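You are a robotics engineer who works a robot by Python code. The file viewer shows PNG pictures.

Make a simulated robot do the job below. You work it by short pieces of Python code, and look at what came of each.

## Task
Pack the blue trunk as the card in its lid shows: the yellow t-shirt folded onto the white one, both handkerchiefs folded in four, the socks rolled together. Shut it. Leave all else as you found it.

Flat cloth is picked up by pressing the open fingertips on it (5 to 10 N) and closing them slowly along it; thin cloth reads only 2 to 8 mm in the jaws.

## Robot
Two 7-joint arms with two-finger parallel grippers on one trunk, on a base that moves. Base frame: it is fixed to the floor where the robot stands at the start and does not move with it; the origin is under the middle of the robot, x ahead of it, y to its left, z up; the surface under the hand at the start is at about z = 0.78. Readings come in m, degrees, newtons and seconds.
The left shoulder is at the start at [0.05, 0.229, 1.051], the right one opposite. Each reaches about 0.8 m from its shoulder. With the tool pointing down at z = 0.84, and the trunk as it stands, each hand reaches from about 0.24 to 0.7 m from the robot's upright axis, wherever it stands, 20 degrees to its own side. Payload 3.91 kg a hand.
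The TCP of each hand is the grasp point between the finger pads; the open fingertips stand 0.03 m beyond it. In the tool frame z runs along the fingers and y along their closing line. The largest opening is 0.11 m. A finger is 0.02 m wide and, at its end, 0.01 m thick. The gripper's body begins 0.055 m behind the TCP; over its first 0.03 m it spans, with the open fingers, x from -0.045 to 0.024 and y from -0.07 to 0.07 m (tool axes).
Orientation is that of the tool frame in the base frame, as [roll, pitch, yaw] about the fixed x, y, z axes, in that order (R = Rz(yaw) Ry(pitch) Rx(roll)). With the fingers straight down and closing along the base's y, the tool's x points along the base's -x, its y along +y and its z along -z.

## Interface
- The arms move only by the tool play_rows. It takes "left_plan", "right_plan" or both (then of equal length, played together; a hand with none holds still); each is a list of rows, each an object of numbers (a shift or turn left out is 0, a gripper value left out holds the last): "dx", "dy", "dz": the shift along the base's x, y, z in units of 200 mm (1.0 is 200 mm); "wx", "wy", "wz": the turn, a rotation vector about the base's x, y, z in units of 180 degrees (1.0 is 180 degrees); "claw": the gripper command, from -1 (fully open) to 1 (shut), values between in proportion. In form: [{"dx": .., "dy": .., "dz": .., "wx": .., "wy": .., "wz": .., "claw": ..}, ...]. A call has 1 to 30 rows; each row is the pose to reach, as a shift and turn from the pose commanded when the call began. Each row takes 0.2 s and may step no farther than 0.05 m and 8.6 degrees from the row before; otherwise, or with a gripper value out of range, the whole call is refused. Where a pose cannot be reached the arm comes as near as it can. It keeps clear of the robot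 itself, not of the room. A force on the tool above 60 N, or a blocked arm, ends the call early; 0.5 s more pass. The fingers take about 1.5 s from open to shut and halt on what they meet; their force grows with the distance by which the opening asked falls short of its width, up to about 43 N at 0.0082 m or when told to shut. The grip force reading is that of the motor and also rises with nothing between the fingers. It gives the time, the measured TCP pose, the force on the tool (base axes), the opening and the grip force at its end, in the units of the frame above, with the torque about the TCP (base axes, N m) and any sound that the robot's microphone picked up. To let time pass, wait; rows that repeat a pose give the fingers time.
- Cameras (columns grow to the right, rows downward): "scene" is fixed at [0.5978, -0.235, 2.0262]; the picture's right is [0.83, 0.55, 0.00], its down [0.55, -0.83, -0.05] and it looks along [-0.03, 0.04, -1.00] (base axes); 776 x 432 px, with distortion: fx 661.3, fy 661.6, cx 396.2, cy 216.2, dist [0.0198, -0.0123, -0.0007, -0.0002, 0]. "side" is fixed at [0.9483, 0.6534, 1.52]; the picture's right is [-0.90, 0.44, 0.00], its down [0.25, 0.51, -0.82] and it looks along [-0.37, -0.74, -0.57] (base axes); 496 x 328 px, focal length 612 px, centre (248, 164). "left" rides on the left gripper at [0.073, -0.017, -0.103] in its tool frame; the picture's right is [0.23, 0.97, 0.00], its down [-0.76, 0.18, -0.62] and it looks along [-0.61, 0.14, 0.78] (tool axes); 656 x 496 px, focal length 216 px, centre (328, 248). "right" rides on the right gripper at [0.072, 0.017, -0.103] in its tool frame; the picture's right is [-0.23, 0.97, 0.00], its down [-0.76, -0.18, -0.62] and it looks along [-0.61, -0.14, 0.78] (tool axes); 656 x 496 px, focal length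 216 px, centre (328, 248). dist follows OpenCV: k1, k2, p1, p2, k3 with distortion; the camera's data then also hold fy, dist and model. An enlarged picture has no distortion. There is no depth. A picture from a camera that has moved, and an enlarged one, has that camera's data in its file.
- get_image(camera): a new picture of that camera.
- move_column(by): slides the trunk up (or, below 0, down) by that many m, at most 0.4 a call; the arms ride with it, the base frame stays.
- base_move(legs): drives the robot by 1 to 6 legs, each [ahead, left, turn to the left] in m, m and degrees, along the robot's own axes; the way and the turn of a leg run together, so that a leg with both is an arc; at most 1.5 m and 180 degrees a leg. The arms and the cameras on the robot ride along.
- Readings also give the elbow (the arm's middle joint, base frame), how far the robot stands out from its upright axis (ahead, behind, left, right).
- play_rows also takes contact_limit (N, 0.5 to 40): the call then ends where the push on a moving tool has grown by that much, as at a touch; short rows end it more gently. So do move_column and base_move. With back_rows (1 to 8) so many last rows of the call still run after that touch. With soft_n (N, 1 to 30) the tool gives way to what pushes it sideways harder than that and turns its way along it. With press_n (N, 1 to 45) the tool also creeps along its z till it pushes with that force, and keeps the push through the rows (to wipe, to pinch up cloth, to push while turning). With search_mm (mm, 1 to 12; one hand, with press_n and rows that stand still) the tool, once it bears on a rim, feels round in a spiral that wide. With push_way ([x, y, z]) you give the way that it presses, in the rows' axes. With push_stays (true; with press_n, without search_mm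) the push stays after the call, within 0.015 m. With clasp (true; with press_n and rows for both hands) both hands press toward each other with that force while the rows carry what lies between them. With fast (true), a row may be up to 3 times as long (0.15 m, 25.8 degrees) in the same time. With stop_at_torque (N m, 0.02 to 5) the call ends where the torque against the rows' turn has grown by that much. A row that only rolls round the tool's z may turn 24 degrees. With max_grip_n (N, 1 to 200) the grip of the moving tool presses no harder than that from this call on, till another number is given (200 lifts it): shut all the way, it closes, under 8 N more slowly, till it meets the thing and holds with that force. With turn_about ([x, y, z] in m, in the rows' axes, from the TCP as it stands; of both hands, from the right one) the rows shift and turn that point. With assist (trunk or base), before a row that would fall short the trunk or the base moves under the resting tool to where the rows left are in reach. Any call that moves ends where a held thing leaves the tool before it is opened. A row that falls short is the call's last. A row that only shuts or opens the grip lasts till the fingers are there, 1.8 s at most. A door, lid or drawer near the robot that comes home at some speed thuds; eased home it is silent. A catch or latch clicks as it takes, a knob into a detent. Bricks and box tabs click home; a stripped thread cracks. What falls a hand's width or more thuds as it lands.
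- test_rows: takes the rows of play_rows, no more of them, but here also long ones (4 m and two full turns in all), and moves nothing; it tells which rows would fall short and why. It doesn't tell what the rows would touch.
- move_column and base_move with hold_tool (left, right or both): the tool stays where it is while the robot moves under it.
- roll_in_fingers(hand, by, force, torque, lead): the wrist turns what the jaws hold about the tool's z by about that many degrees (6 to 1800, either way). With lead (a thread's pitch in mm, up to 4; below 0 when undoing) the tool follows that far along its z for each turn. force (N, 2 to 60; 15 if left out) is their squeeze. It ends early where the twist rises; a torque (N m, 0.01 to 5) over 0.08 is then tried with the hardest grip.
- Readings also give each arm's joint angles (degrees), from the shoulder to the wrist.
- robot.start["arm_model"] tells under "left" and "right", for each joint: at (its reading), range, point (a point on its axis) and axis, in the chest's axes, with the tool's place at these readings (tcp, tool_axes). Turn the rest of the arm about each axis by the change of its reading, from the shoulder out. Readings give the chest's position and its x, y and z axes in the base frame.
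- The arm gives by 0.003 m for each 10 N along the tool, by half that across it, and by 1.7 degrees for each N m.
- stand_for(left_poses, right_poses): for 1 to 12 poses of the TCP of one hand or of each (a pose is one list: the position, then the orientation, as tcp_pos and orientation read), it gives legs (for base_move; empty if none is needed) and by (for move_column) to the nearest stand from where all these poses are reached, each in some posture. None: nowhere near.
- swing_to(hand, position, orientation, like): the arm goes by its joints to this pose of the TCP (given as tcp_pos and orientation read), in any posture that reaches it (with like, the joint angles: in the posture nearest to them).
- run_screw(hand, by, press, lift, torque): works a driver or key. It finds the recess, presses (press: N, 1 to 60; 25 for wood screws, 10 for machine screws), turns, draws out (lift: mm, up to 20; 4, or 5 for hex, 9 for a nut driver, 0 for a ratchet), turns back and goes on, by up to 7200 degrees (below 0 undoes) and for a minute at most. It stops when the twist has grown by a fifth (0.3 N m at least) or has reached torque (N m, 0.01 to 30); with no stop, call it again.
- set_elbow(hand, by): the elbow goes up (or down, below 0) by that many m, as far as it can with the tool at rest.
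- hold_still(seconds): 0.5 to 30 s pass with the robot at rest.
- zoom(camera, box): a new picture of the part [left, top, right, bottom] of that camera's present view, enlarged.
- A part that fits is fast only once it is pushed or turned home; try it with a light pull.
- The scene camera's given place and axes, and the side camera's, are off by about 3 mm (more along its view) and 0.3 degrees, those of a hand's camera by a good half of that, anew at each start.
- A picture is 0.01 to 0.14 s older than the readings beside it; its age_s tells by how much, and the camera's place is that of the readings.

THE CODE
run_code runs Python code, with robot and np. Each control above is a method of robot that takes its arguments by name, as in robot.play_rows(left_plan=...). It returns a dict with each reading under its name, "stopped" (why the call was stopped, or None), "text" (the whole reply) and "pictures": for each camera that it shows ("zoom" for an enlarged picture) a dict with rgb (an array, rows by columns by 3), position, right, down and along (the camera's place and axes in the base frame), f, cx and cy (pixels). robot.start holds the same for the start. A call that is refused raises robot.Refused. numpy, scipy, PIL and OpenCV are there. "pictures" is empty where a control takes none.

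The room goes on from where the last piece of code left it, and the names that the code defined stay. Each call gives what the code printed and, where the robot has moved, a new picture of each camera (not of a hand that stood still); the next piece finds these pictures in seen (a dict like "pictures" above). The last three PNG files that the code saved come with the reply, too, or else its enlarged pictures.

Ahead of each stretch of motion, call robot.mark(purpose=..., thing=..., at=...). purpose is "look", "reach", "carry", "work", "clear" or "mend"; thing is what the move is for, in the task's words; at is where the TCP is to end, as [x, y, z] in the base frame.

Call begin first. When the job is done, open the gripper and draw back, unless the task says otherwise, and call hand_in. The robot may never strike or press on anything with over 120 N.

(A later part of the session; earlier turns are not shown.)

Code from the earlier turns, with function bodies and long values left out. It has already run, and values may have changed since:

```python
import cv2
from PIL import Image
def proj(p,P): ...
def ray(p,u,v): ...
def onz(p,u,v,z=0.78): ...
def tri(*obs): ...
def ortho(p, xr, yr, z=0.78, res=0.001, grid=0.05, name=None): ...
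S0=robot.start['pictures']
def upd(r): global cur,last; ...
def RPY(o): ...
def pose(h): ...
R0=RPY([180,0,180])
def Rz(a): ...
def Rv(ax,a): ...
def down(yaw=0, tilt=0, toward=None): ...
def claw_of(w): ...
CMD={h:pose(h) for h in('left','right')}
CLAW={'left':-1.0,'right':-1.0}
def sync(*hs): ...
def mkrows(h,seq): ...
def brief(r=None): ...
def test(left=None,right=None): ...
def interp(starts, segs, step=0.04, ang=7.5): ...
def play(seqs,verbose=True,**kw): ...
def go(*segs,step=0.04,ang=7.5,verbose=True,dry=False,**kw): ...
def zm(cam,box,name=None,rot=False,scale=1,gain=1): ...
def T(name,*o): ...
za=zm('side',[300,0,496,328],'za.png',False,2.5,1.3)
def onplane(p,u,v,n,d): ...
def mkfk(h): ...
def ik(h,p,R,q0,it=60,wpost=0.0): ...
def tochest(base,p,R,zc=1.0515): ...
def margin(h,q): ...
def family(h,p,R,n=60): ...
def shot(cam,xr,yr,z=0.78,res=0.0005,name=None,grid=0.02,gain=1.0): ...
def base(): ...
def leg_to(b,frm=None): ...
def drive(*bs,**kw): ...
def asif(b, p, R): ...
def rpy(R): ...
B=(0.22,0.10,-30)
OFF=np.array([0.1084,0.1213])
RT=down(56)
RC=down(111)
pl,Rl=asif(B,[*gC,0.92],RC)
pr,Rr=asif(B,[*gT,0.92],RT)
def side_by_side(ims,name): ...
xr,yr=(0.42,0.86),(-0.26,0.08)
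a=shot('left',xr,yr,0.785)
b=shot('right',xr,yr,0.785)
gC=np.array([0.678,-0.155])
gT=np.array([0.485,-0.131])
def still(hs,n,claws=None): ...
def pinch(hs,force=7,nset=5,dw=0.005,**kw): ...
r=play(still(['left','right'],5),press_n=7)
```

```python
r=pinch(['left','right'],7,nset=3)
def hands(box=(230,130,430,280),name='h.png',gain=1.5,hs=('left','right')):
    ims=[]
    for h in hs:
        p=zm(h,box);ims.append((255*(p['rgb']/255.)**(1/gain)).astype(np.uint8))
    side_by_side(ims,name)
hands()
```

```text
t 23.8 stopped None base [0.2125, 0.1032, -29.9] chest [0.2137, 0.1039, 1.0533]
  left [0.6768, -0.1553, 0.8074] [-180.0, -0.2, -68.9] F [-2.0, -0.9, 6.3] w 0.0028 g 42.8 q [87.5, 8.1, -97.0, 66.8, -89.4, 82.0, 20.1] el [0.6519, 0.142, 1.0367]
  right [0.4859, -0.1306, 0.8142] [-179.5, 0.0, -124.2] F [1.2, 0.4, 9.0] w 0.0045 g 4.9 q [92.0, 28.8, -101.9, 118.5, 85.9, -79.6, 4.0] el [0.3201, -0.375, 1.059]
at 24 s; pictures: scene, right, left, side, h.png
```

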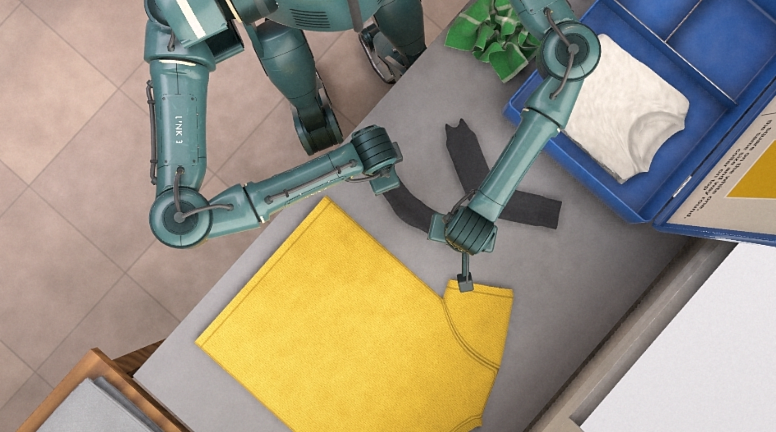

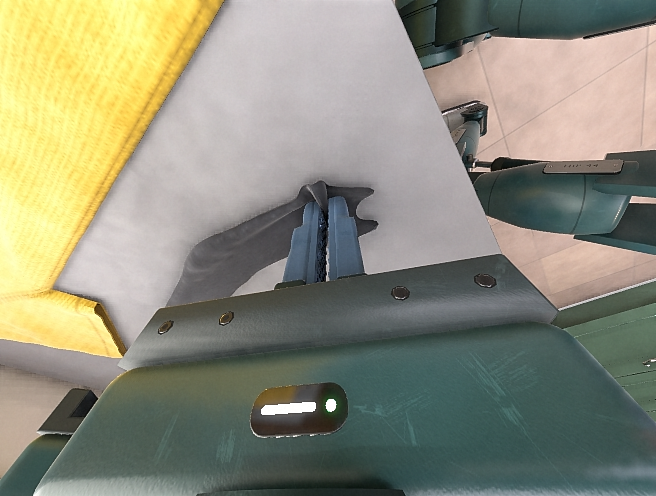

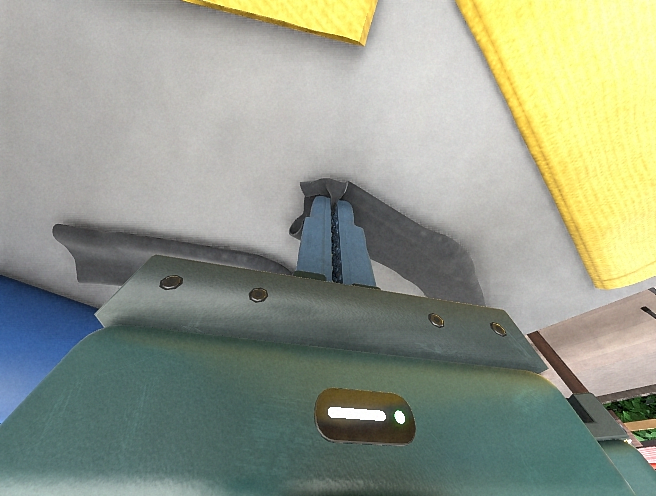

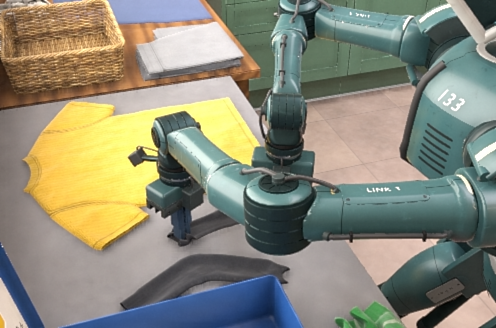

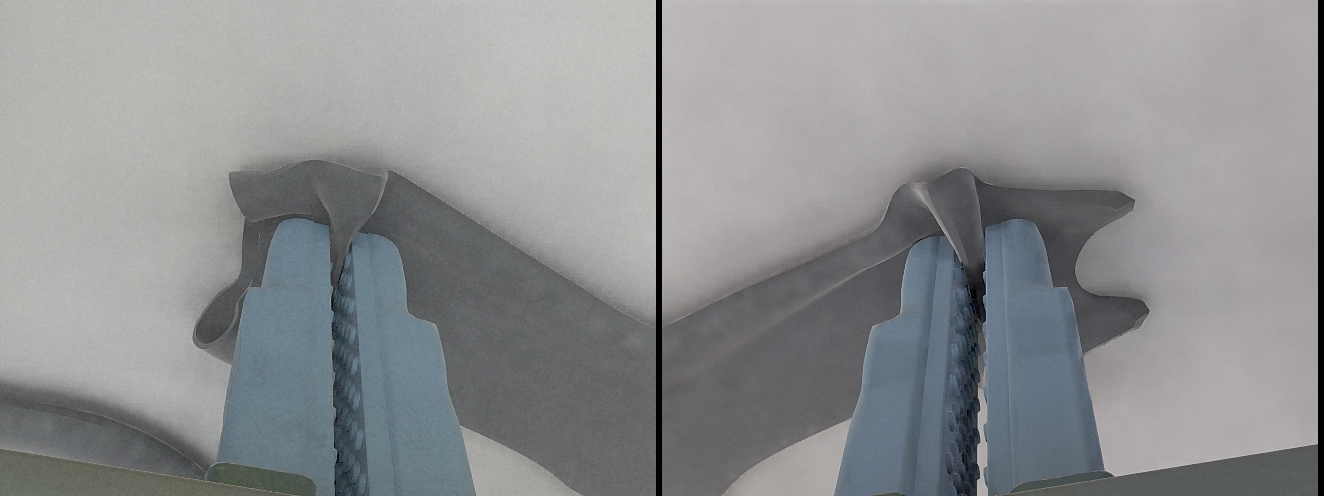

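```python
dC=np.array([np.cos(np.radians(21)),np.sin(np.radians(21))]);dT=-np.array([np.cos(np.radians(-34)),np.sin(np.radians(-34))])
cC=gC+OFF-0.013*dC;cT=gT+OFF-0.013*dT
robot.mark(purpose='carry',thing='the nearer sock onto the other sock',at=[*cC,0.815])
segs=[{'left':([*(gC-0.013*dC),0.85],RC),'right':([*(gT-0.013*dT),0.856],RT),'n':3},
      {'left':([*(cC-[0.03,0.04]),0.86],),'right':([*(cT-[0.03,0.04]),0.866],)},
      {'left':([*(cC-[0.0,0.008]),0.84],),'right':([*(cT-[0.0,0.008]),0.846],),'n':3}]
print(go(*segs,dry=True))
go(*segs,step=0.025)
hands((130,80,530,330))
```

```text
(9, 'every row is in reach')
t 26.5 stopped None base [0.2125, 0.1032, -29.9] chest [0.2144, 0.1035, 1.0509]
  left [0.7754, -0.0458, 0.8362] [-179.8, 0.0, -69.3] F [0.1, -0.3, 0.2] w 0.0028 g 42.8 q [90.3, 26.8, -95.3, 72.3, -88.3, 85.2, 6.2] el [0.681, 0.2389, 1.0508]
  right [0.6035, -0.0252, 0.8422] [179.6, -0.1, -123.7] F [0.1, -0.2, -0.1] w 0.0031 g 43.0 q [93.0, 0.4, -96.7, 86.5, 93.8, -83.7, -0.8] el [0.42, -0.26, 1.065]
at 27 s; pictures: scene, right, left, side, h.png
```

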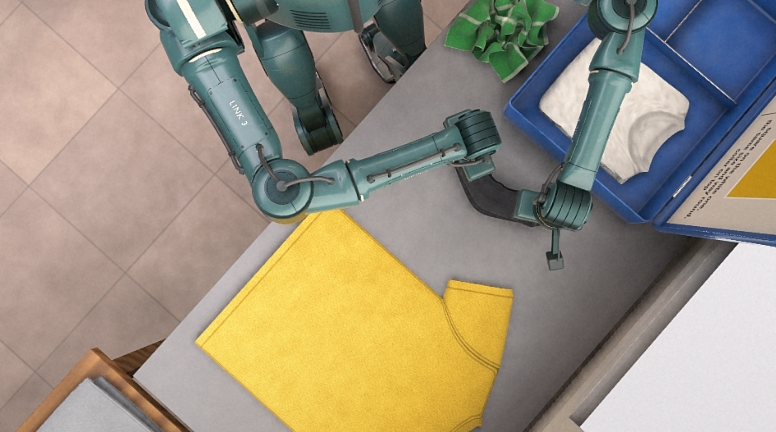

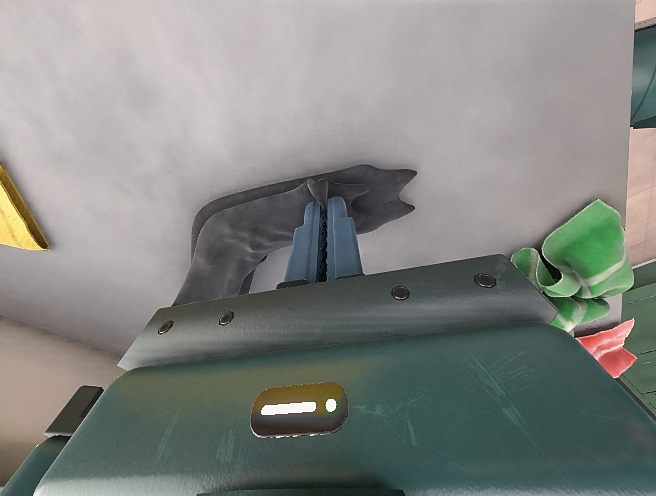

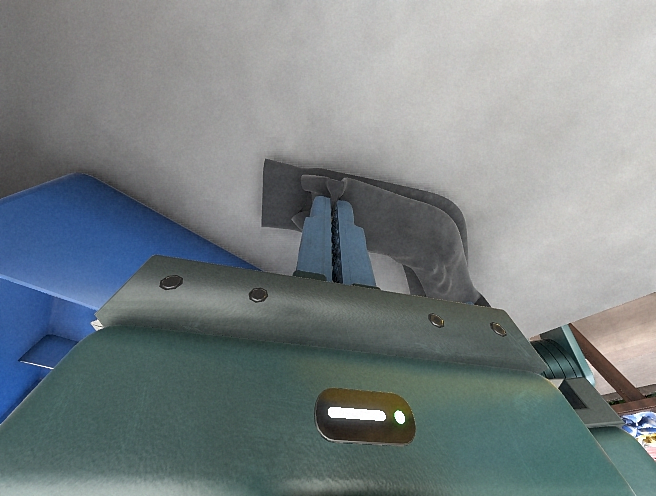

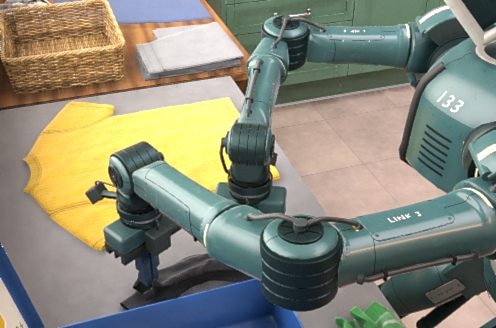

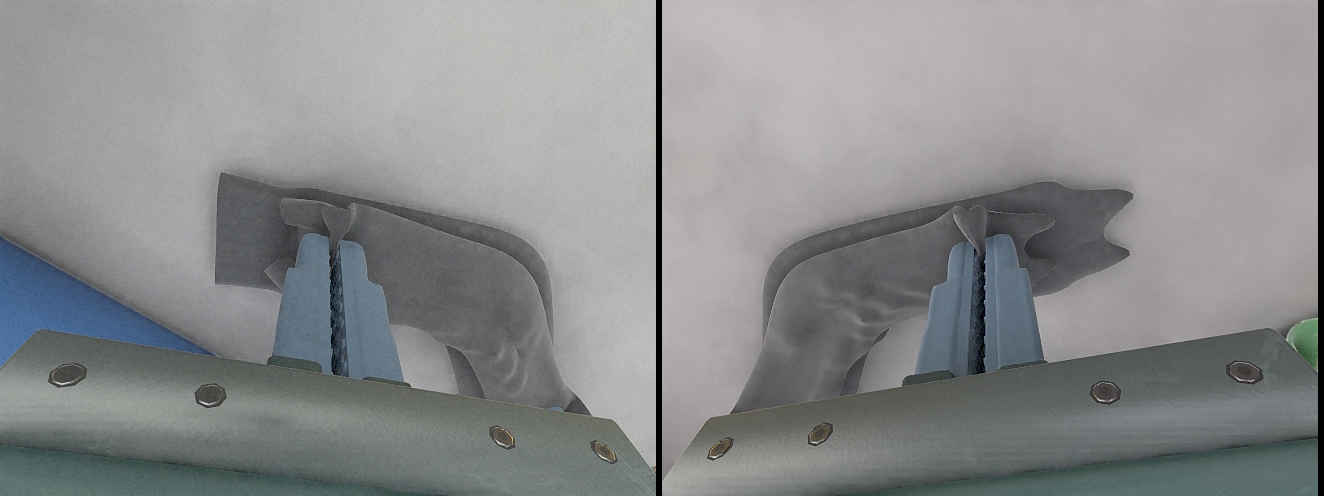

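```python
sync()
o=np.array([0,-0.003])
go({'left':([*(cC+o),0.8125],RC),'right':([*(cT+o),0.818],RT),'n':4})
robot.mark(purpose='clear',thing='the sock laid on the other',at=[*(gC+OFF),0.87])
go({'left':([*(gC+OFF+o+0.004*dC),0.812],RC,claw_of(0.045)),'right':([*(gT+OFF+o+0.004*dT),0.8175],RT,claw_of(0.045)),'n':7},{'left':(None,),'right':(None,),'n':2})
hands((130,80,530,330))
```

```text
t 31.4 stopped None base [0.2125, 0.1032, -29.9] chest [0.2145, 0.1035, 1.0509]
  left [0.7745, -0.0419, 0.8129] [179.8, -0.1, -68.9] F [0.0, -0.5, 0.2] w 0.0028 g 42.9 q [88.1, 27.4, -96.0, 72.7, -89.3, 82.9, 6.6] el [0.681, 0.242, 1.039]
  right [0.6042, -0.0208, 0.8189] [179.8, 0.3, -124.2] F [0.2, -0.2, 0.3] w 0.0031 g 43.0 q [90.5, -0.3, -98.3, 85.9, 91.4, -81.5, 0.2] el [0.4221, -0.257, 1.0511]
t 33.3 stopped None base [0.2125, 0.1032, -29.9] chest [0.2145, 0.1036, 1.0509]
  left [0.7905, -0.0351, 0.8123] [179.7, 0.0, -68.9] F [0.1, -0.4, 0.4] w 0.0448 g 0.1 q [87.9, 27.5, -95.8, 69.5, -89.1, 83.0, 3.2] el [0.6809, 0.243, 1.038]
  right [0.5902, -0.0104, 0.8182] [179.9, 0.1, -124.2] F [0.1, -0.1, 0.3] w 0.0448 g 0.2 q [90.5, -0.4, -98.2, 89.2, 90.8, -81.6, 3.5] el [0.4221, -0.2561, 1.0509]
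at 33 s; pictures: scene, right, left, side, h.png
```

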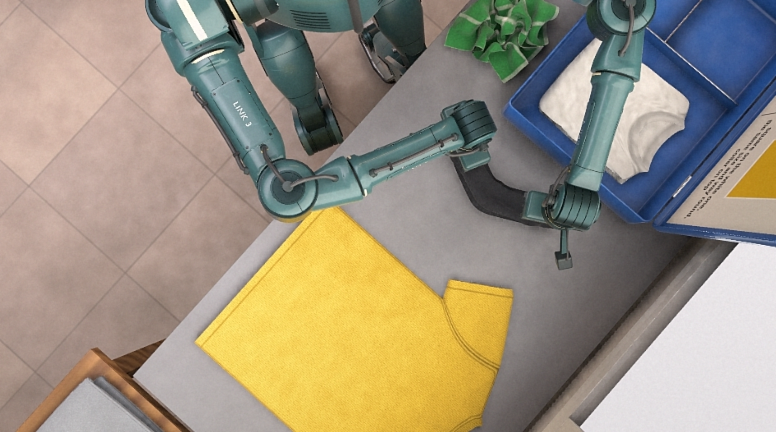

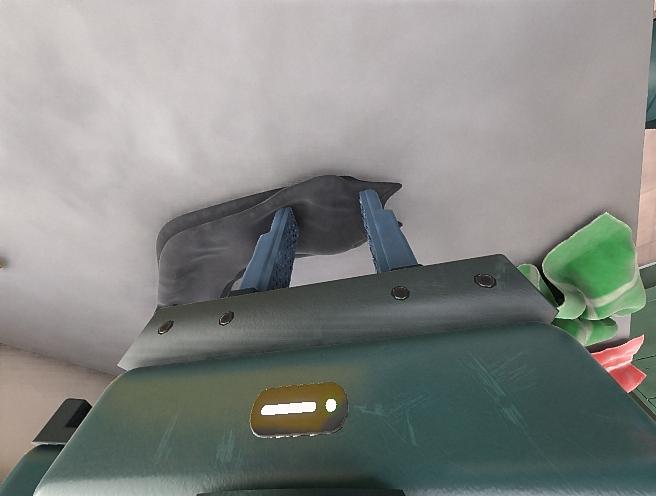

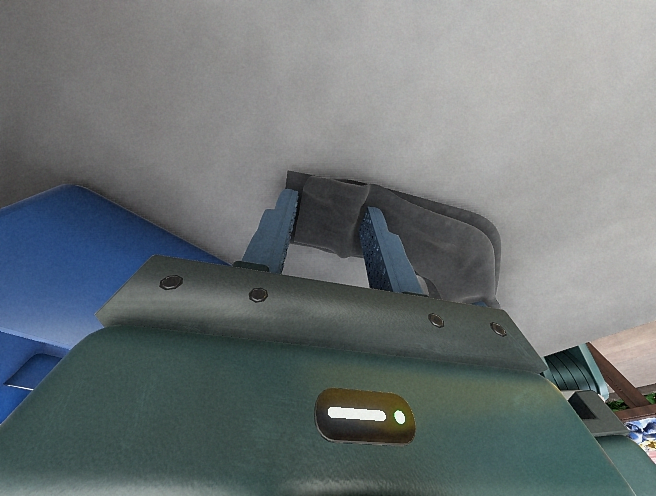

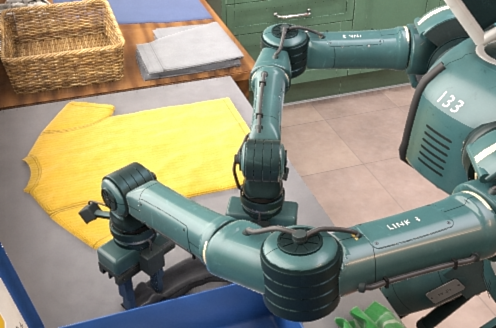

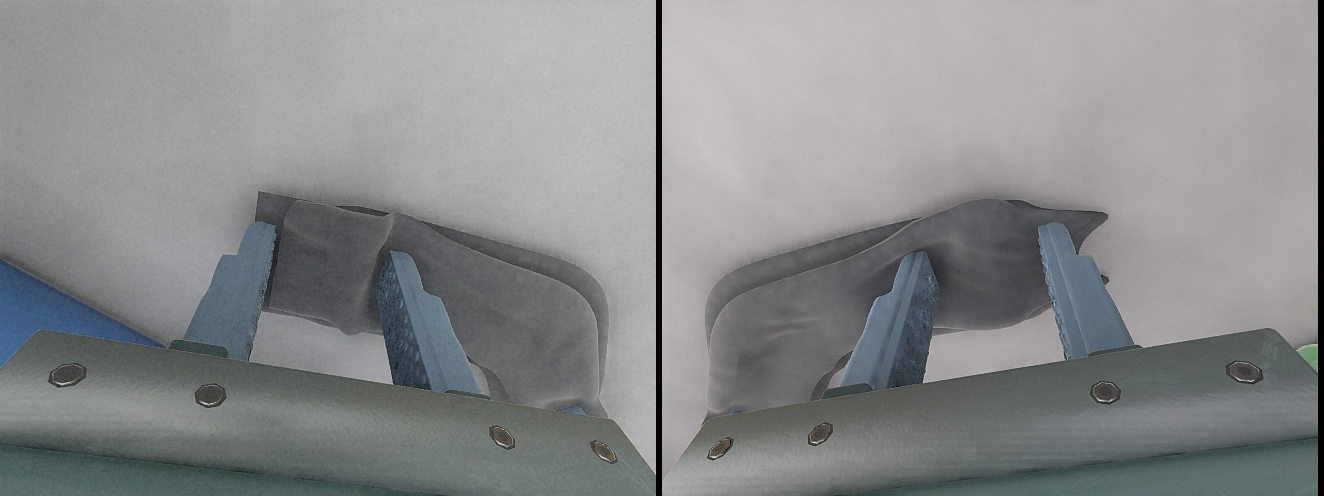

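```python
TH=-7.8;U=Rz(TH).apply([1,0,0]);V=Rz(TH).apply([0,1,0]);H0=np.array([0.4055,-0.413,0])
def S(s,t,z=0.81): return H0+s*U+t*V+[0,0,z]
def st(p): d=np.array([p[0],p[1],0])-H0;return np.array([d@U,d@V])
def tcp_for_tip(tip,R): return np.asarray(tip,float)-0.03*R.apply([0,0,1])
def testat(b,segs,step=0.08,ang=25):
    ss=[]
    for s in segs:
        ss.append({h:asif(b,s[h][0],s[h][1]) for h in('left','right') if h in s})
    n,t=go(*ss,dry=True,step=step,ang=ang);return n,t
YL=TH+180;YR=TH
def lean(R,deg,toward): # tips lean toward azimuth
    a=np.radians(toward);return Rv([np.sin(a),-np.cos(a),0],deg)*R
for b in[(0.19,-0.33,-45),(0.18,-0.35,-50),(0.17,-0.35,-55),(0.17,-0.33,-60)]:
  for tl in(0,15):
    RLp=lean(down(YL),tl,TH)
    segs=[{'left':(S(0.376,-0.269,0.9),RLp),'right':(S(0.025,-0.172,0.9),down(YR))},
      {'left':(S(0.376,-0.269),RLp),'right':(S(0.025,-0.172),down(YR))},
      {'left':(S(0.376,-0.1,0.92),down(YL)),'right':(S(0.025,-0.1,0.85),down(YR))},
      {'left':(S(0.376,0.06,0.815),lean(down(YL),30,TH-90)),'right':(S(0.025,-0.049,0.815),down(YR))}]
    n,t=testat(b,segs);print(b,tl,n,t[:330])
# legs from the right hand camera
for z in(0.7,0.75,0.8): print(z,tochest(base(),onz(b_ if False else seen['right'],0,0,z),R0)[0])
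```

```text
(0.19, -0.33, -45) 0 12 left hand would fall short: row 4, 5, 6, 7 (row 4: the arm is stretched; short by 0.029 m and 15.0 degrees; another posture of the arm reaches the last pose; with assist the robot looks for a place from which the rows are in reach)
(0.19, -0.33, -45) 15 12 every row is in reach
(0.18, -0.35, -50) 0 12 every row is in reach
(0.18, -0.35, -50) 15 12 every row is in reach
(0.17, -0.35, -55) 0 12 every row is in reach
(0.17, -0.35, -55) 15 12 every row is in reach
(0.17, -0.33, -60) 0 12 every row is in reach
(0.17, -0.33, -60) 15 12 every row is in reach
0.7 [ 0.5619 -0.0866 -0.3515]
0.75 [ 0.5166 -0.063  -0.3015]
0.8 [ 0.4713 -0.0394 -0.2515]
at 33 s; pictures: scene, side
```

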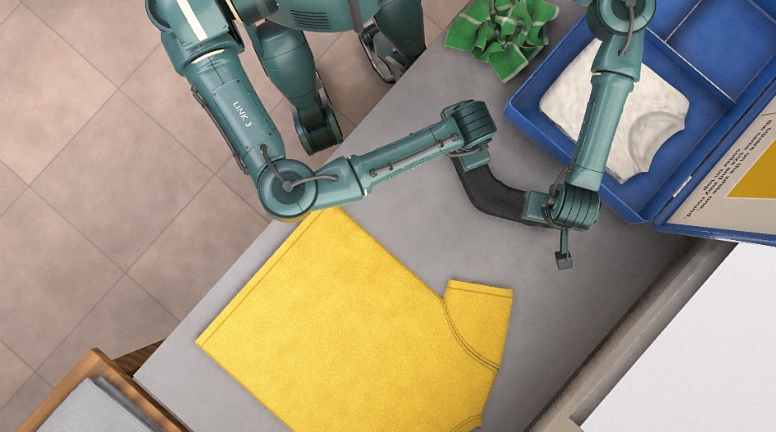

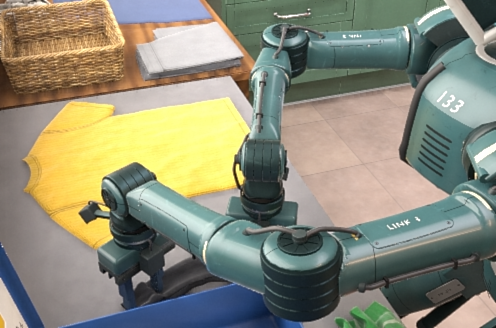

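```python
sync()
B=(0.17,-0.345,-55)
pr,Rr=asif(B,S(0.025,-0.172,0.92),down(YR));pl,Rl=asif(B,S(0.33,-0.25,0.94),down(YL))
print(pl,pr)
l0,r0=CMD['left'][0],CMD['right'][0]
segs=[{'left':(l0+[0,0,0.05],),'right':(r0+[0,0,0.05],),'n':2},{'left':([0.81,-0.04,0.94],Rl,claw_of(0.04)),'right':(pr,Rr,claw_of(0.04))}]
print(go(*segs,dry=True))
robot.mark(purpose='reach',thing='right sleeve and hem of the yellow t-shirt',at=list(S(0.376,-0.269,0.92)))
go(*segs,ang=8.4)
drive(B)
```

```text
[0.844 0.001 0.94 ] [ 0.5296 -0.0153  0.92  ]
(14, 'every row is in reach')
t 36.5 stopped None base [0.2125, 0.1032, -29.9] chest [0.2145, 0.1036, 1.0513]
  left [0.8094, -0.0404, 0.9396] [-179.8, 0.0, 17.3] F [0.1, -0.1, 0.2] w 0.0417 g 0.1 q [100.3, 24.1, -94.0, 61.0, -81.9, 94.9, 84.3] el [0.675, 0.2261, 1.102]
  right [0.529, -0.0154, 0.9193] [-179.8, 0.2, -162.8] F [0.1, 0.1, -0.3] w 0.0389 g 0.0 q [103.0, 6.5, -91.2, 104.8, 102.3, -87.1, 50.5] el [0.3969, -0.2851, 1.1209]
t 40.1 stopped None base [0.1677, -0.347, -55.9] chest [0.1644, -0.3458, 1.0514]
  left [0.6384, -0.7335, 0.9395] [-179.7, 0.0, -8.6] F [-0.1, -0.3, 0.2] w 0.0417 g 0.1 q [100.3, 24.1, -94.0, 61.0, -81.9, 94.9, 84.2] el [0.6331, -0.4339, 1.102]
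  right [0.3968, -0.5891, 0.919] [-179.9, 0.1, 171.6] F [-0.2, -0.2, -0.5] w 0.0389 g 0.1 q [102.9, 6.6, -91.2, 104.8, 102.3, -87.1, 50.4] el [0.1599, -0.7738, 1.12]
at 40 s; pictures: scene, right, left, side
```

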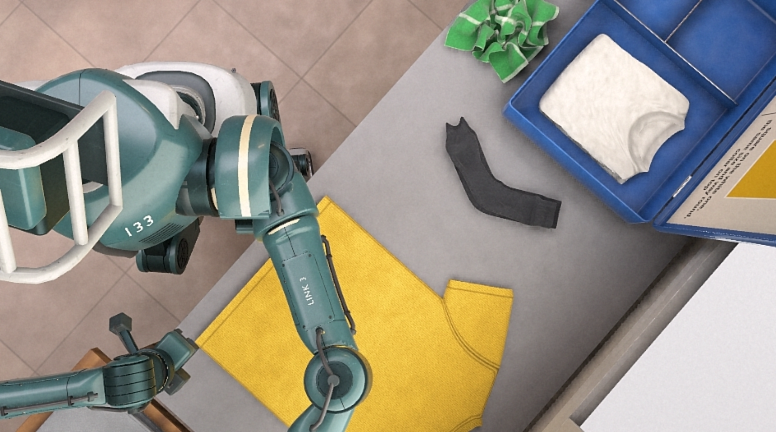

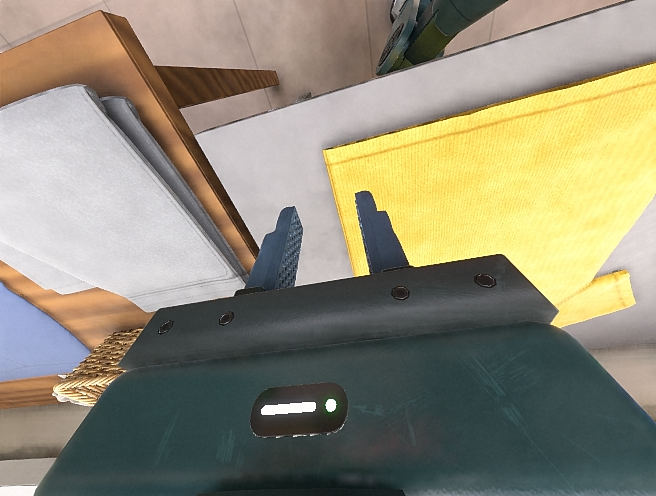

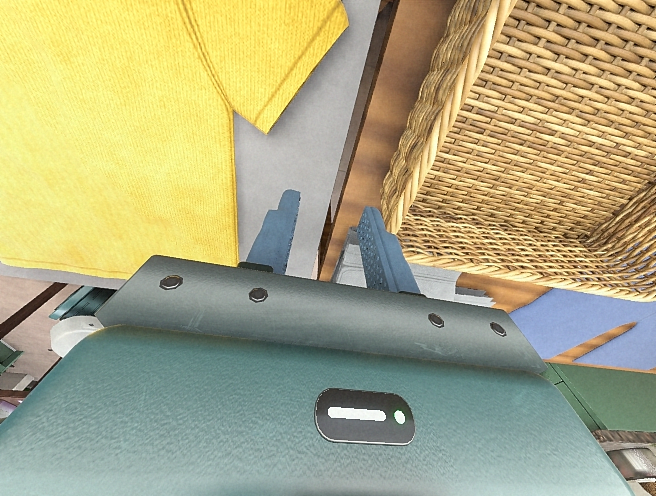

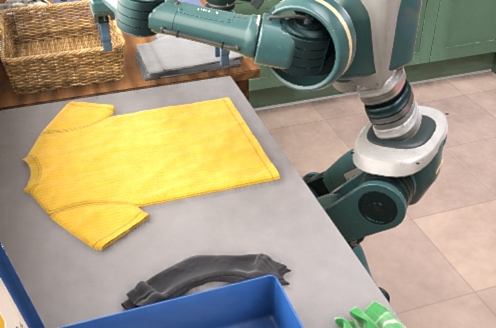

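```python
pL=seen['left'];pR=seen['right']
X,e=tri((pL,400,243),(za,305/2.5,100/2.5));print('basket corner',X,e,st(X))
for z in(X[2],): print('rim line',[st(onz(pL,u,v,z)) for u,v in[(392,225),(425,150),(455,80),(490,5)]])
for n,u,v in[('sleeve tip',349,27),('sleeve under',267,134),('armpit',234,108),('side',237,260)]: print(n,st(onz(pL,u,v,0.784)))
for n,u,v in[('hem R',323,150),('side',353,275),('hem',640,66)]: print(n,st(onz(pR,u,v,0.784)))
ps=zm('scene',[180,170,530,432])
for n,u,v in[('hem L',326,196),('hem R',195,344),('sleeve tip L',514,289),('sleeve under L',448,279),('armpit L',443,296),('collar L',483,427)]: print(n,st(onz(S0['scene'],u,v,0.784)))
zw=zm('scene',[520,20,710,200]);im=ortho(zw,(0.62,0.98),(0.05,0.38),0.795,0.0005,0.02,'w.png')
im=ortho(zw,(0.62,0.98),(0.05,0.38),0.795,0.0005,0)
m=((im.min(2)>150)).astype(np.uint8);n,lab,stt,cen=cv2.connectedComponentsWithStats(m);i=1+np.argmax(stt[1:,4]);rr,cc=np.where(lab==i)
PW=np.stack([0.98-rr*0.0005,0.38-cc*0.0005],1)
print(cv2.minAreaRect((PW*1000).astype(np.float32)))
W=np.stack([(PW-H0[:2])@U[:2],(PW-H0[:2])@V[:2]],1);print(W.min(0),W.max(0),W.mean(0))
for s in np.arange(W[:,0].min()+0.01,W[:,0].max(),0.03):
    k=np.abs(W[:,0]-s)<0.001;print(round(s,3),W[k,1].min().round(3),W[k,1].max().round(3))
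```

```text
basket corner [ 0.5939 -0.8019  0.8927] [0.008594329192270697, 0.008594329192270688] [ 0.2394 -0.3598]
rim line [array([ 0.2653, -0.3413]), array([ 0.3238, -0.3396]), array([ 0.3603, -0.338 ]), array([ 0.3887, -0.3382])]
sleeve tip [ 0.3823 -0.2797]
sleeve under [ 0.2849 -0.2156]
armpit [ 0.3017 -0.182 ]
side [ 0.0899 -0.1765]
hem R [-0.0005 -0.1782]
side [ 0.1884 -0.1788]
hem [-0.0017  0.0969]
hem L [0.0026 0.188 ]
hem R [ 0.0043 -0.1789]
sleeve tip L [0.3821 0.291 ]
sleeve under L [0.2774 0.2233]
armpit L [0.2913 0.1933]
collar L [0.5057 0.0613]
((796.268798828125, 212.1595458984375), (198.25038146972656, 240.37164306640625), 83.2901611328125)
[0.182  0.5739] [0.4235 0.773 ] [0.2991 0.6723]
0.192 0.58 0.763
0.222 0.576 0.764
0.252 0.576 0.766
0.282 0.575 0.768
0.312 0.575 0.77
0.342 0.574 0.771
0.372 0.577 0.773
0.402 0.581 0.763
at 40 s; pictures: w.png
```

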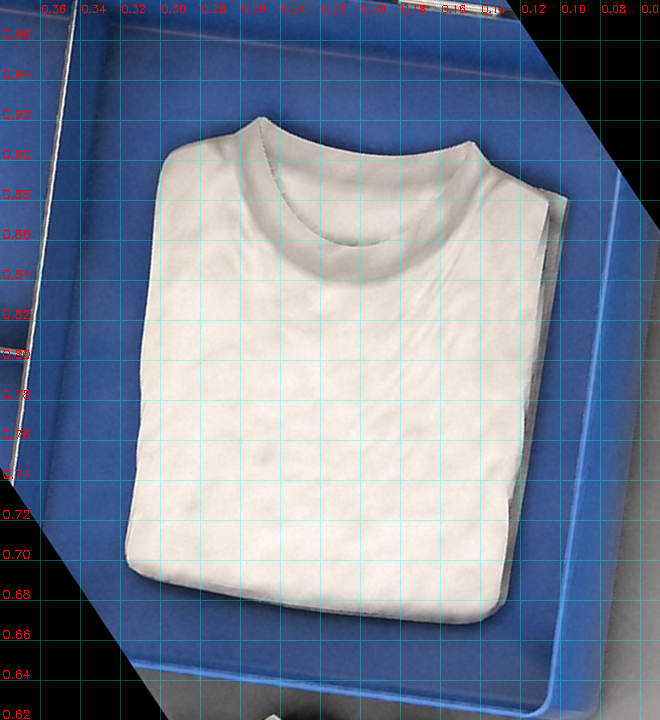

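```python
sync()
w0=0.036
def pinch2(shift,force=7,nset=5,dw=0.006,**kw):
    # press, then close while the hand shifts by shift[h]
    hs=list(shift);ws={h:0.11*(1-CLAW[h])/2 for h in hs};n=int(np.ceil(max(ws.values())/dw))
    seqs={}
    for h in hs:
        p,R=CMD[h];d=np.asarray(shift[h],float)
        seqs[h]=[(p,R,CLAW[h])]*nset+[(p+d*i/n,R,claw_of(ws[h]*(1-i/n))) for i in range(1,n+1)]+[(p+d,R,1.0)]*3
    return play(seqs,press_n=force,**kw)
robot.mark(purpose='reach',thing='right sleeve and hem of the yellow t-shirt',at=list(S(0.375,-0.257,0.81)))
segs=[{'left':(S(0.375,-0.255,0.88),down(YL),claw_of(w0)),'right':(S(0.025,-0.168,0.87),down(YR),claw_of(w0))},
      {'left':(S(0.375,-0.257,0.816),),'right':(S(0.025,-0.168,0.82),),'n':3}]
print(go(*segs,dry=True))
go(*segs)
hands((180,100,480,320))
```

```text
(7, 'every row is in reach')
t 42.7 stopped None base [0.1678, -0.3466, -55.9] chest [0.1647, -0.3445, 1.0496]
  left [0.7423, -0.7177, 0.8167] [179.8, 0.2, -7.7] F [-0.2, -0.2, 0.2] w 0.0347 g 0.0 q [87.8, 23.7, -96.0, 40.4, -85.8, 83.9, 64.7] el [0.634, -0.4391, 1.037]
  right [0.4071, -0.583, 0.8209] [-179.9, 0.2, 172.0] F [-0.2, -0.2, -0.4] w 0.0358 g 0.0 q [94.5, 3.3, -101.1, 103.1, 91.8, -78.4, 51.4] el [0.1789, -0.7699, 1.0701]
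at 43 s; pictures: scene, right, left, side, h.png
```

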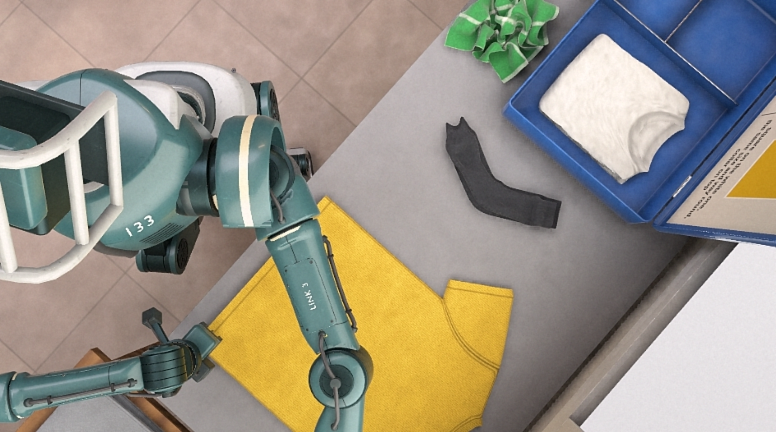

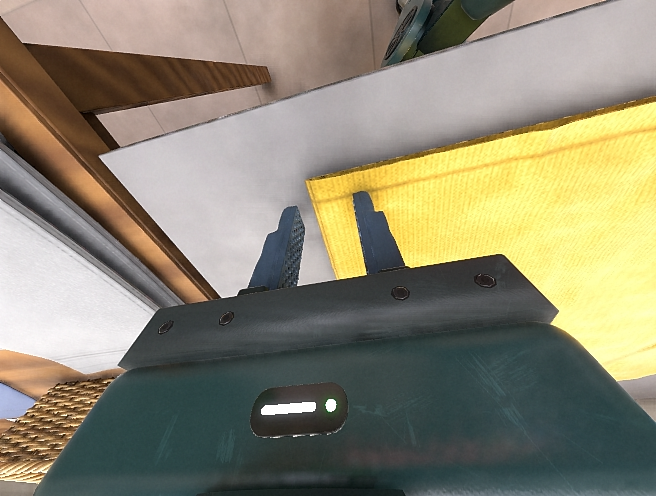

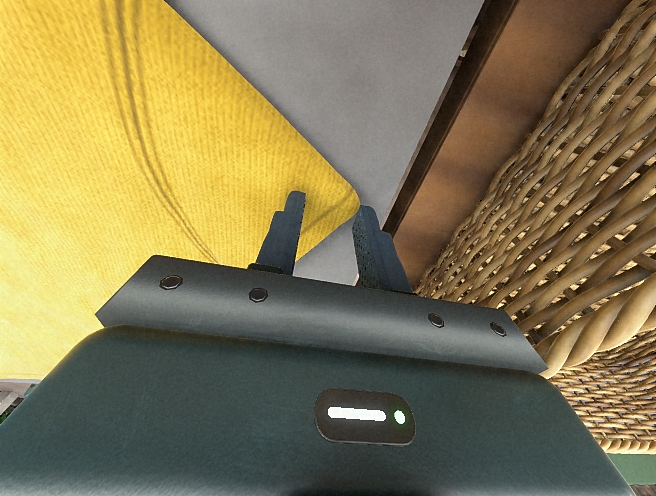

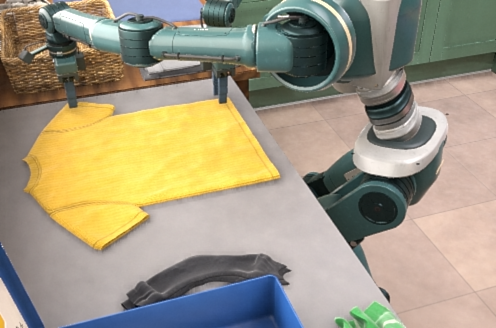

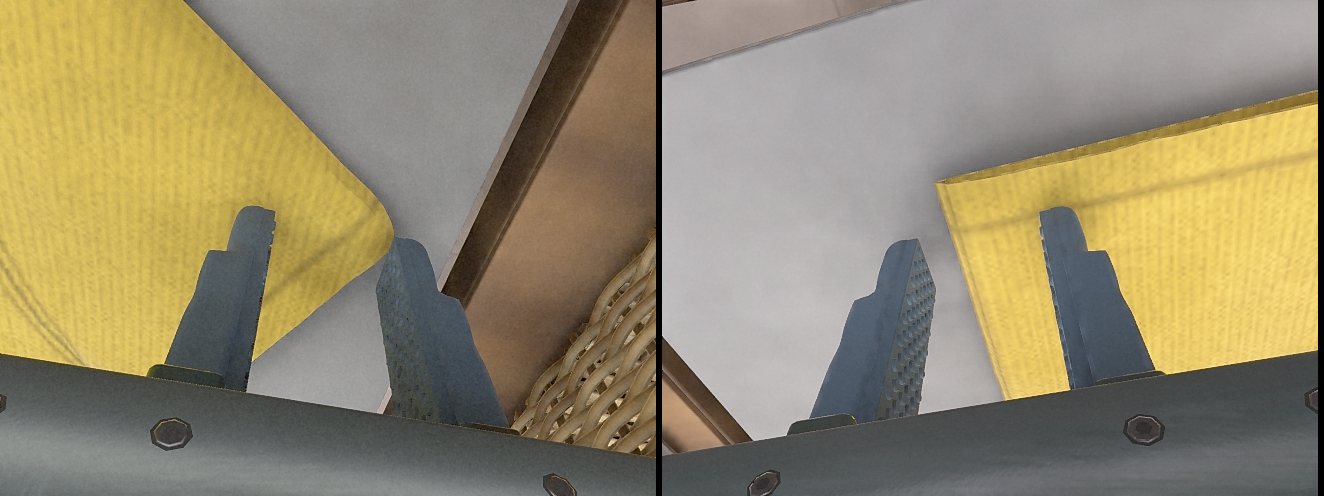

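```python
def pinch2(shift,force=7,nset=5,dw=0.006,pre={},**kw):
    hs=list(shift);ws={h:0.11*(1-CLAW[h])/2 for h in hs};n=int(np.ceil(max(ws.values())/dw))
    seqs={}
    for h in hs:
        p,R=CMD[h];d=np.asarray(shift[h],float);p=p+np.asarray(pre.get(h,[0,0,0]),float)
        seqs[h]=[(p,R,CLAW[h])]*nset+[(p+d*i/n,R,claw_of(ws[h]*(1-i/n))) for i in range(1,n+1)]+[(p+d,R,1.0)]*3
    return play(seqs,press_n=force,**kw)
r=pinch2({'left':0.016*V,'right':0.016*V},7,nset=8,pre={'left':0.006*U+0.002*V,'right':0.005*V})
print(st(pose('left')[0]),st(pose('right')[0]))
hands((180,100,480,320))
```

```text
t 46.2 stopped None base [0.1678, -0.3466, -55.9] chest [0.1639, -0.344, 1.0499]
  left [0.7494, -0.7021, 0.8056] [179.5, -0.2, -8.0] F [-1.0, -1.4, 6.7] w 0.0028 g 43.2 q [86.9, 27.5, -96.2, 45.1, -86.5, 82.1, 65.4] el [0.6451, -0.421, 1.0321]
  right [0.4104, -0.5621, 0.8137] [-180.0, 0.3, 172.0] F [-0.1, -1.7, 6.7] w 0.0025 g 38.0 q [93.4, 0.3, -101.3, 102.8, 90.6, -78.1, 54.4] el [0.1921, -0.761, 1.0641]
[ 0.38   -0.2398] [ 0.0251 -0.1471]
at 46 s; pictures: scene, right, left, side, h.png
```

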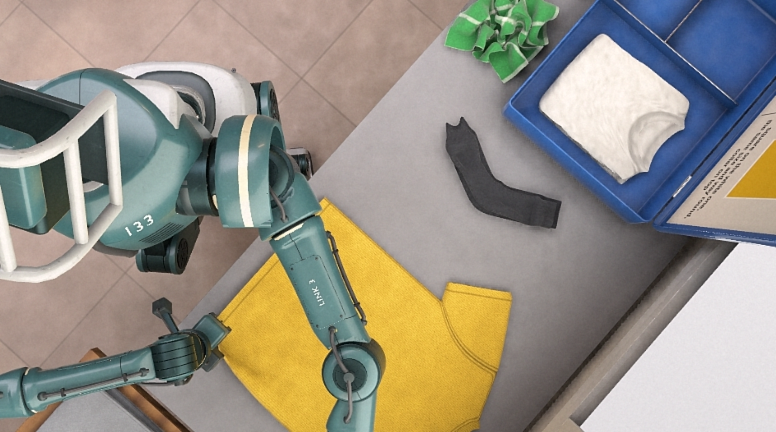

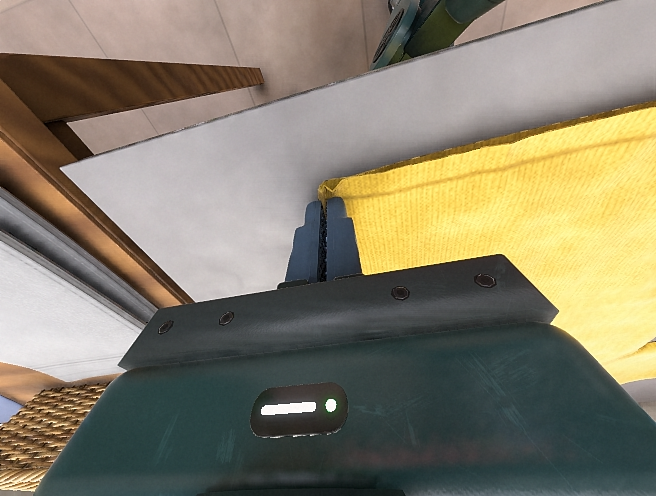

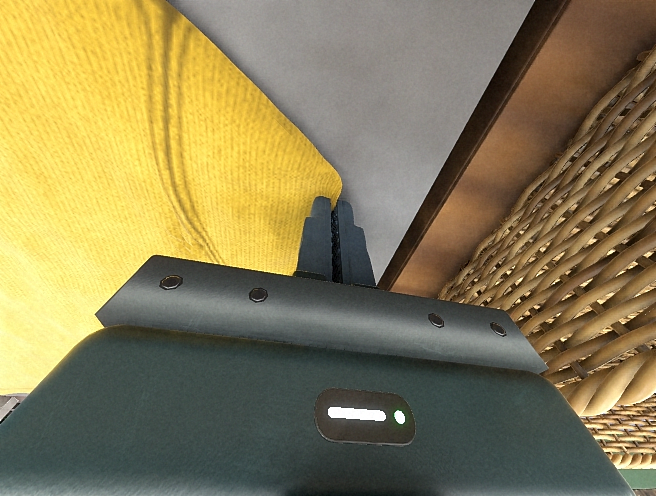

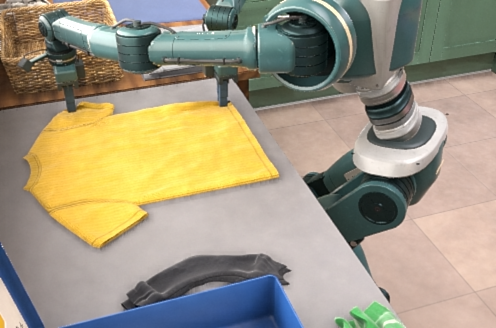

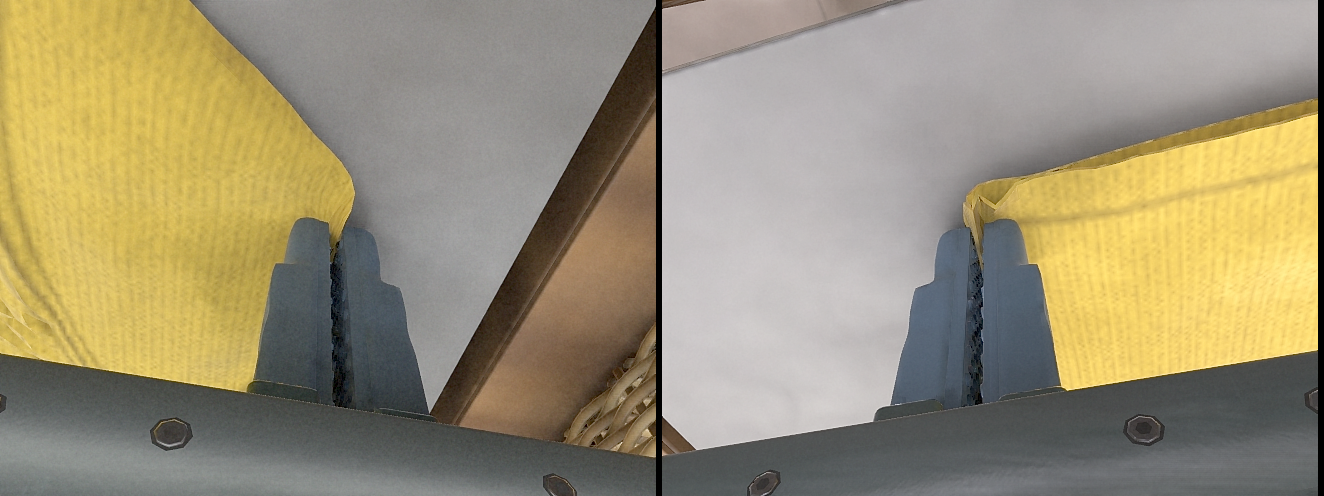

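```python
def arc(h,s0,s1,t0,t1,z0,z1,hgt,R,tilt,toward,n,yaw_d=0):
    out=[]
    for i in range(1,n+1):
        f=i/n;ph=np.pi*f;c=(1-np.cos(ph))/2
        tip=S(s0+(s1-s0)*c,t0+(t1-t0)*c,z0+(z1-z0)*min(1,2*f)+hgt*np.sin(ph))
        Q=lean(Rz(yaw_d*c)*R,tilt*np.clip((f-0.25)/0.75,0,1),toward)
        out.append((tcp_for_tip(tip,Q),Q,1.0))
    return out
# the commanded pose lies about 2 mm under the measured one after a press
for h in('left','right'): CMD[h]=(CMD[h][0]-[0,0,0.002],CMD[h][1])
seq={'left':arc('left',0.380,0.380,-0.240,0.040,0.7756,0.790,0.095,down(YL),30,TH-90,18),
     'right':arc('right',0.025,0.025,-0.147,-0.052,0.7837,0.794,0.034,down(YR),15,TH-90,18)}
t=test(**seq);print(t)
if 'every row' in t:
    robot.mark(purpose='work',thing='fold the right side of the yellow t-shirt in',at=list(seq['left'][-1][0]))
    play(seq)
    hands((130,60,530,330))
```

```text
every row is in reach
t 50.4 stopped None base [0.1678, -0.3466, -55.9] chest [0.1648, -0.3443, 1.0504]
  left [0.7902, -0.4081, 0.8133] [150.6, 0.2, -7.5] F [-0.9, 0.0, 0.3] w 0.0028 g 43.1 q [83.9, 95.0, -97.3, 97.9, -69.2, 55.0, 42.1] el [0.6352, -0.0759, 1.0491]
  right [0.4239, -0.4594, 0.8223] [-165.0, -0.4, 172.6] F [-0.1, -0.1, -0.4] w 0.0025 g 37.6 q [91.2, -23.5, -98.6, 94.7, 85.5, -95.1, 69.8] el [0.276, -0.664, 1.053]
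at 50 s; pictures: scene, right, left, side, h.png
```

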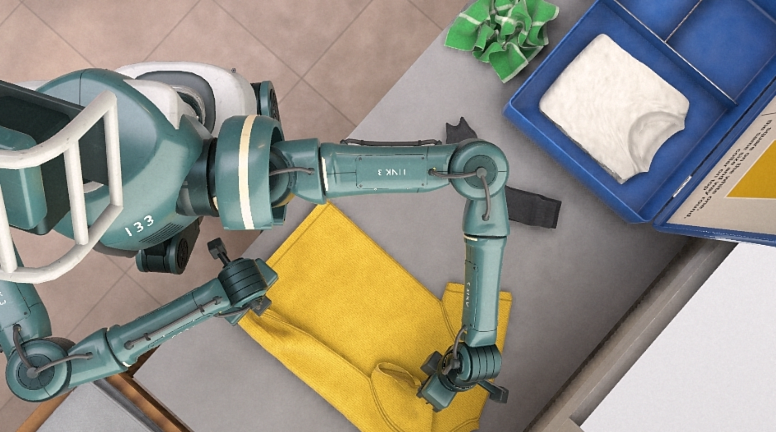

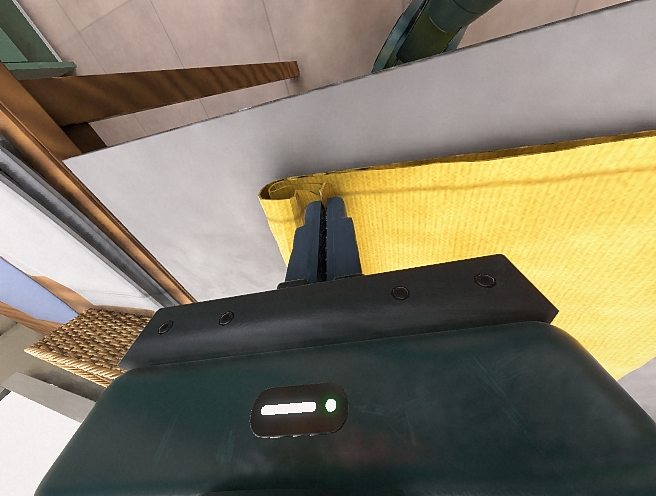

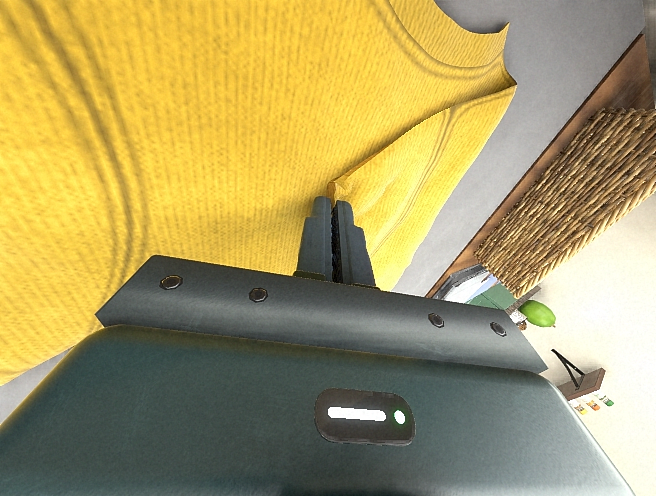

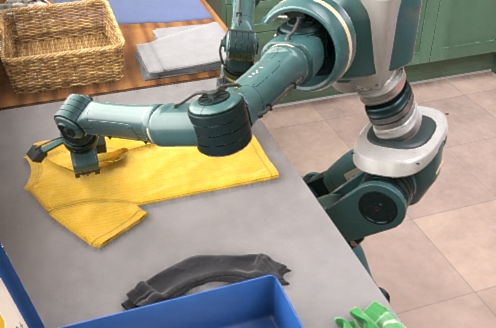

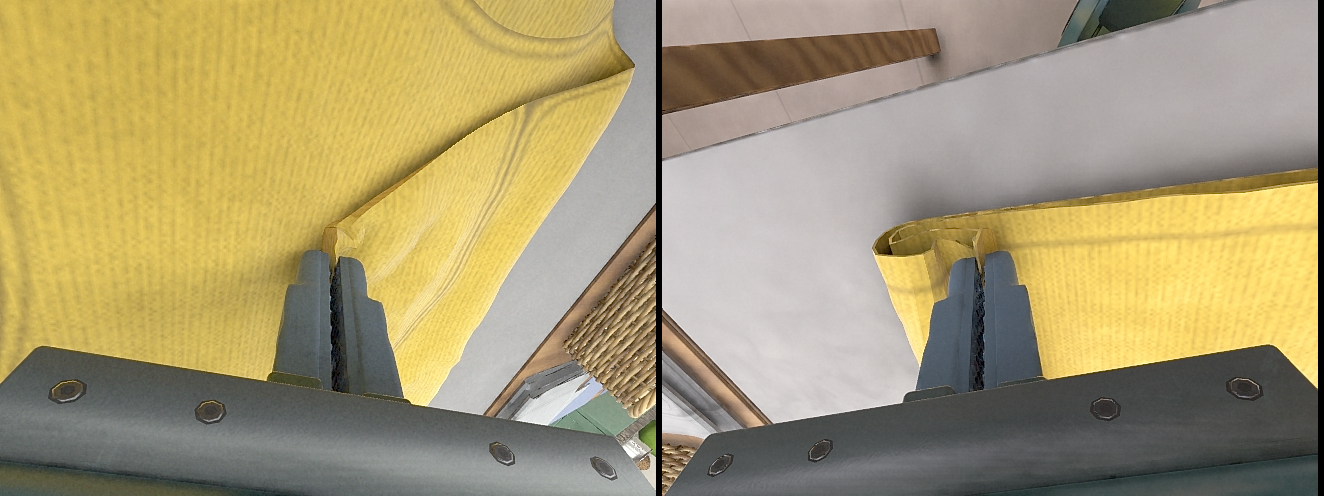

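```python
def toS(p):
    q=dict(p);M=np.array([U,V,[0,0,1]])
    q['position']=M@(p['position']-H0)
    for k in('right','down','along'): q[k]=M@p[k]
    return q
def shotS(cam,sr,tr,z=0.785,res=0.0005,grid=0.02,gain=1.0,name=None,ret=False):
    c=np.array([S(s,t,z) for s in np.linspace(*sr,5) for t in np.linspace(*tr,5)])
    p0=robot.get_image(camera=cam)['pictures'][cam]
    uv=proj(p0,c);H,W=p0['rgb'].shape[:2];uv=uv[~np.isnan(uv[:,0])]
    b=[max(0,uv[:,0].min()),max(0,uv[:,1].min()),min(W,uv[:,0].max()),min(H,uv[:,1].max())]
    p=zm(cam,b)
    if gain!=1:
        p=dict(p);p['rgb']=(255*(p['rgb']/255.)**(1/gain)).astype(np.uint8)
    im=ortho(toS(p),sr,tr,z,res,grid,name)
    return (im,p) if ret else im
sr,tr=(-0.03,0.54),(-0.16,0.32)
side_by_side([shotS('scene',sr,tr,0.788,0.0007,gain=0.8),shotS('left',sr,(-0.16,0.14),0.788,0.0007,gain=0.7),shotS('right',sr,(-0.16,0.14),0.788,0.0007,gain=0.7)],'v.png')
```

```text
at 50 s; pictures: v.png
```

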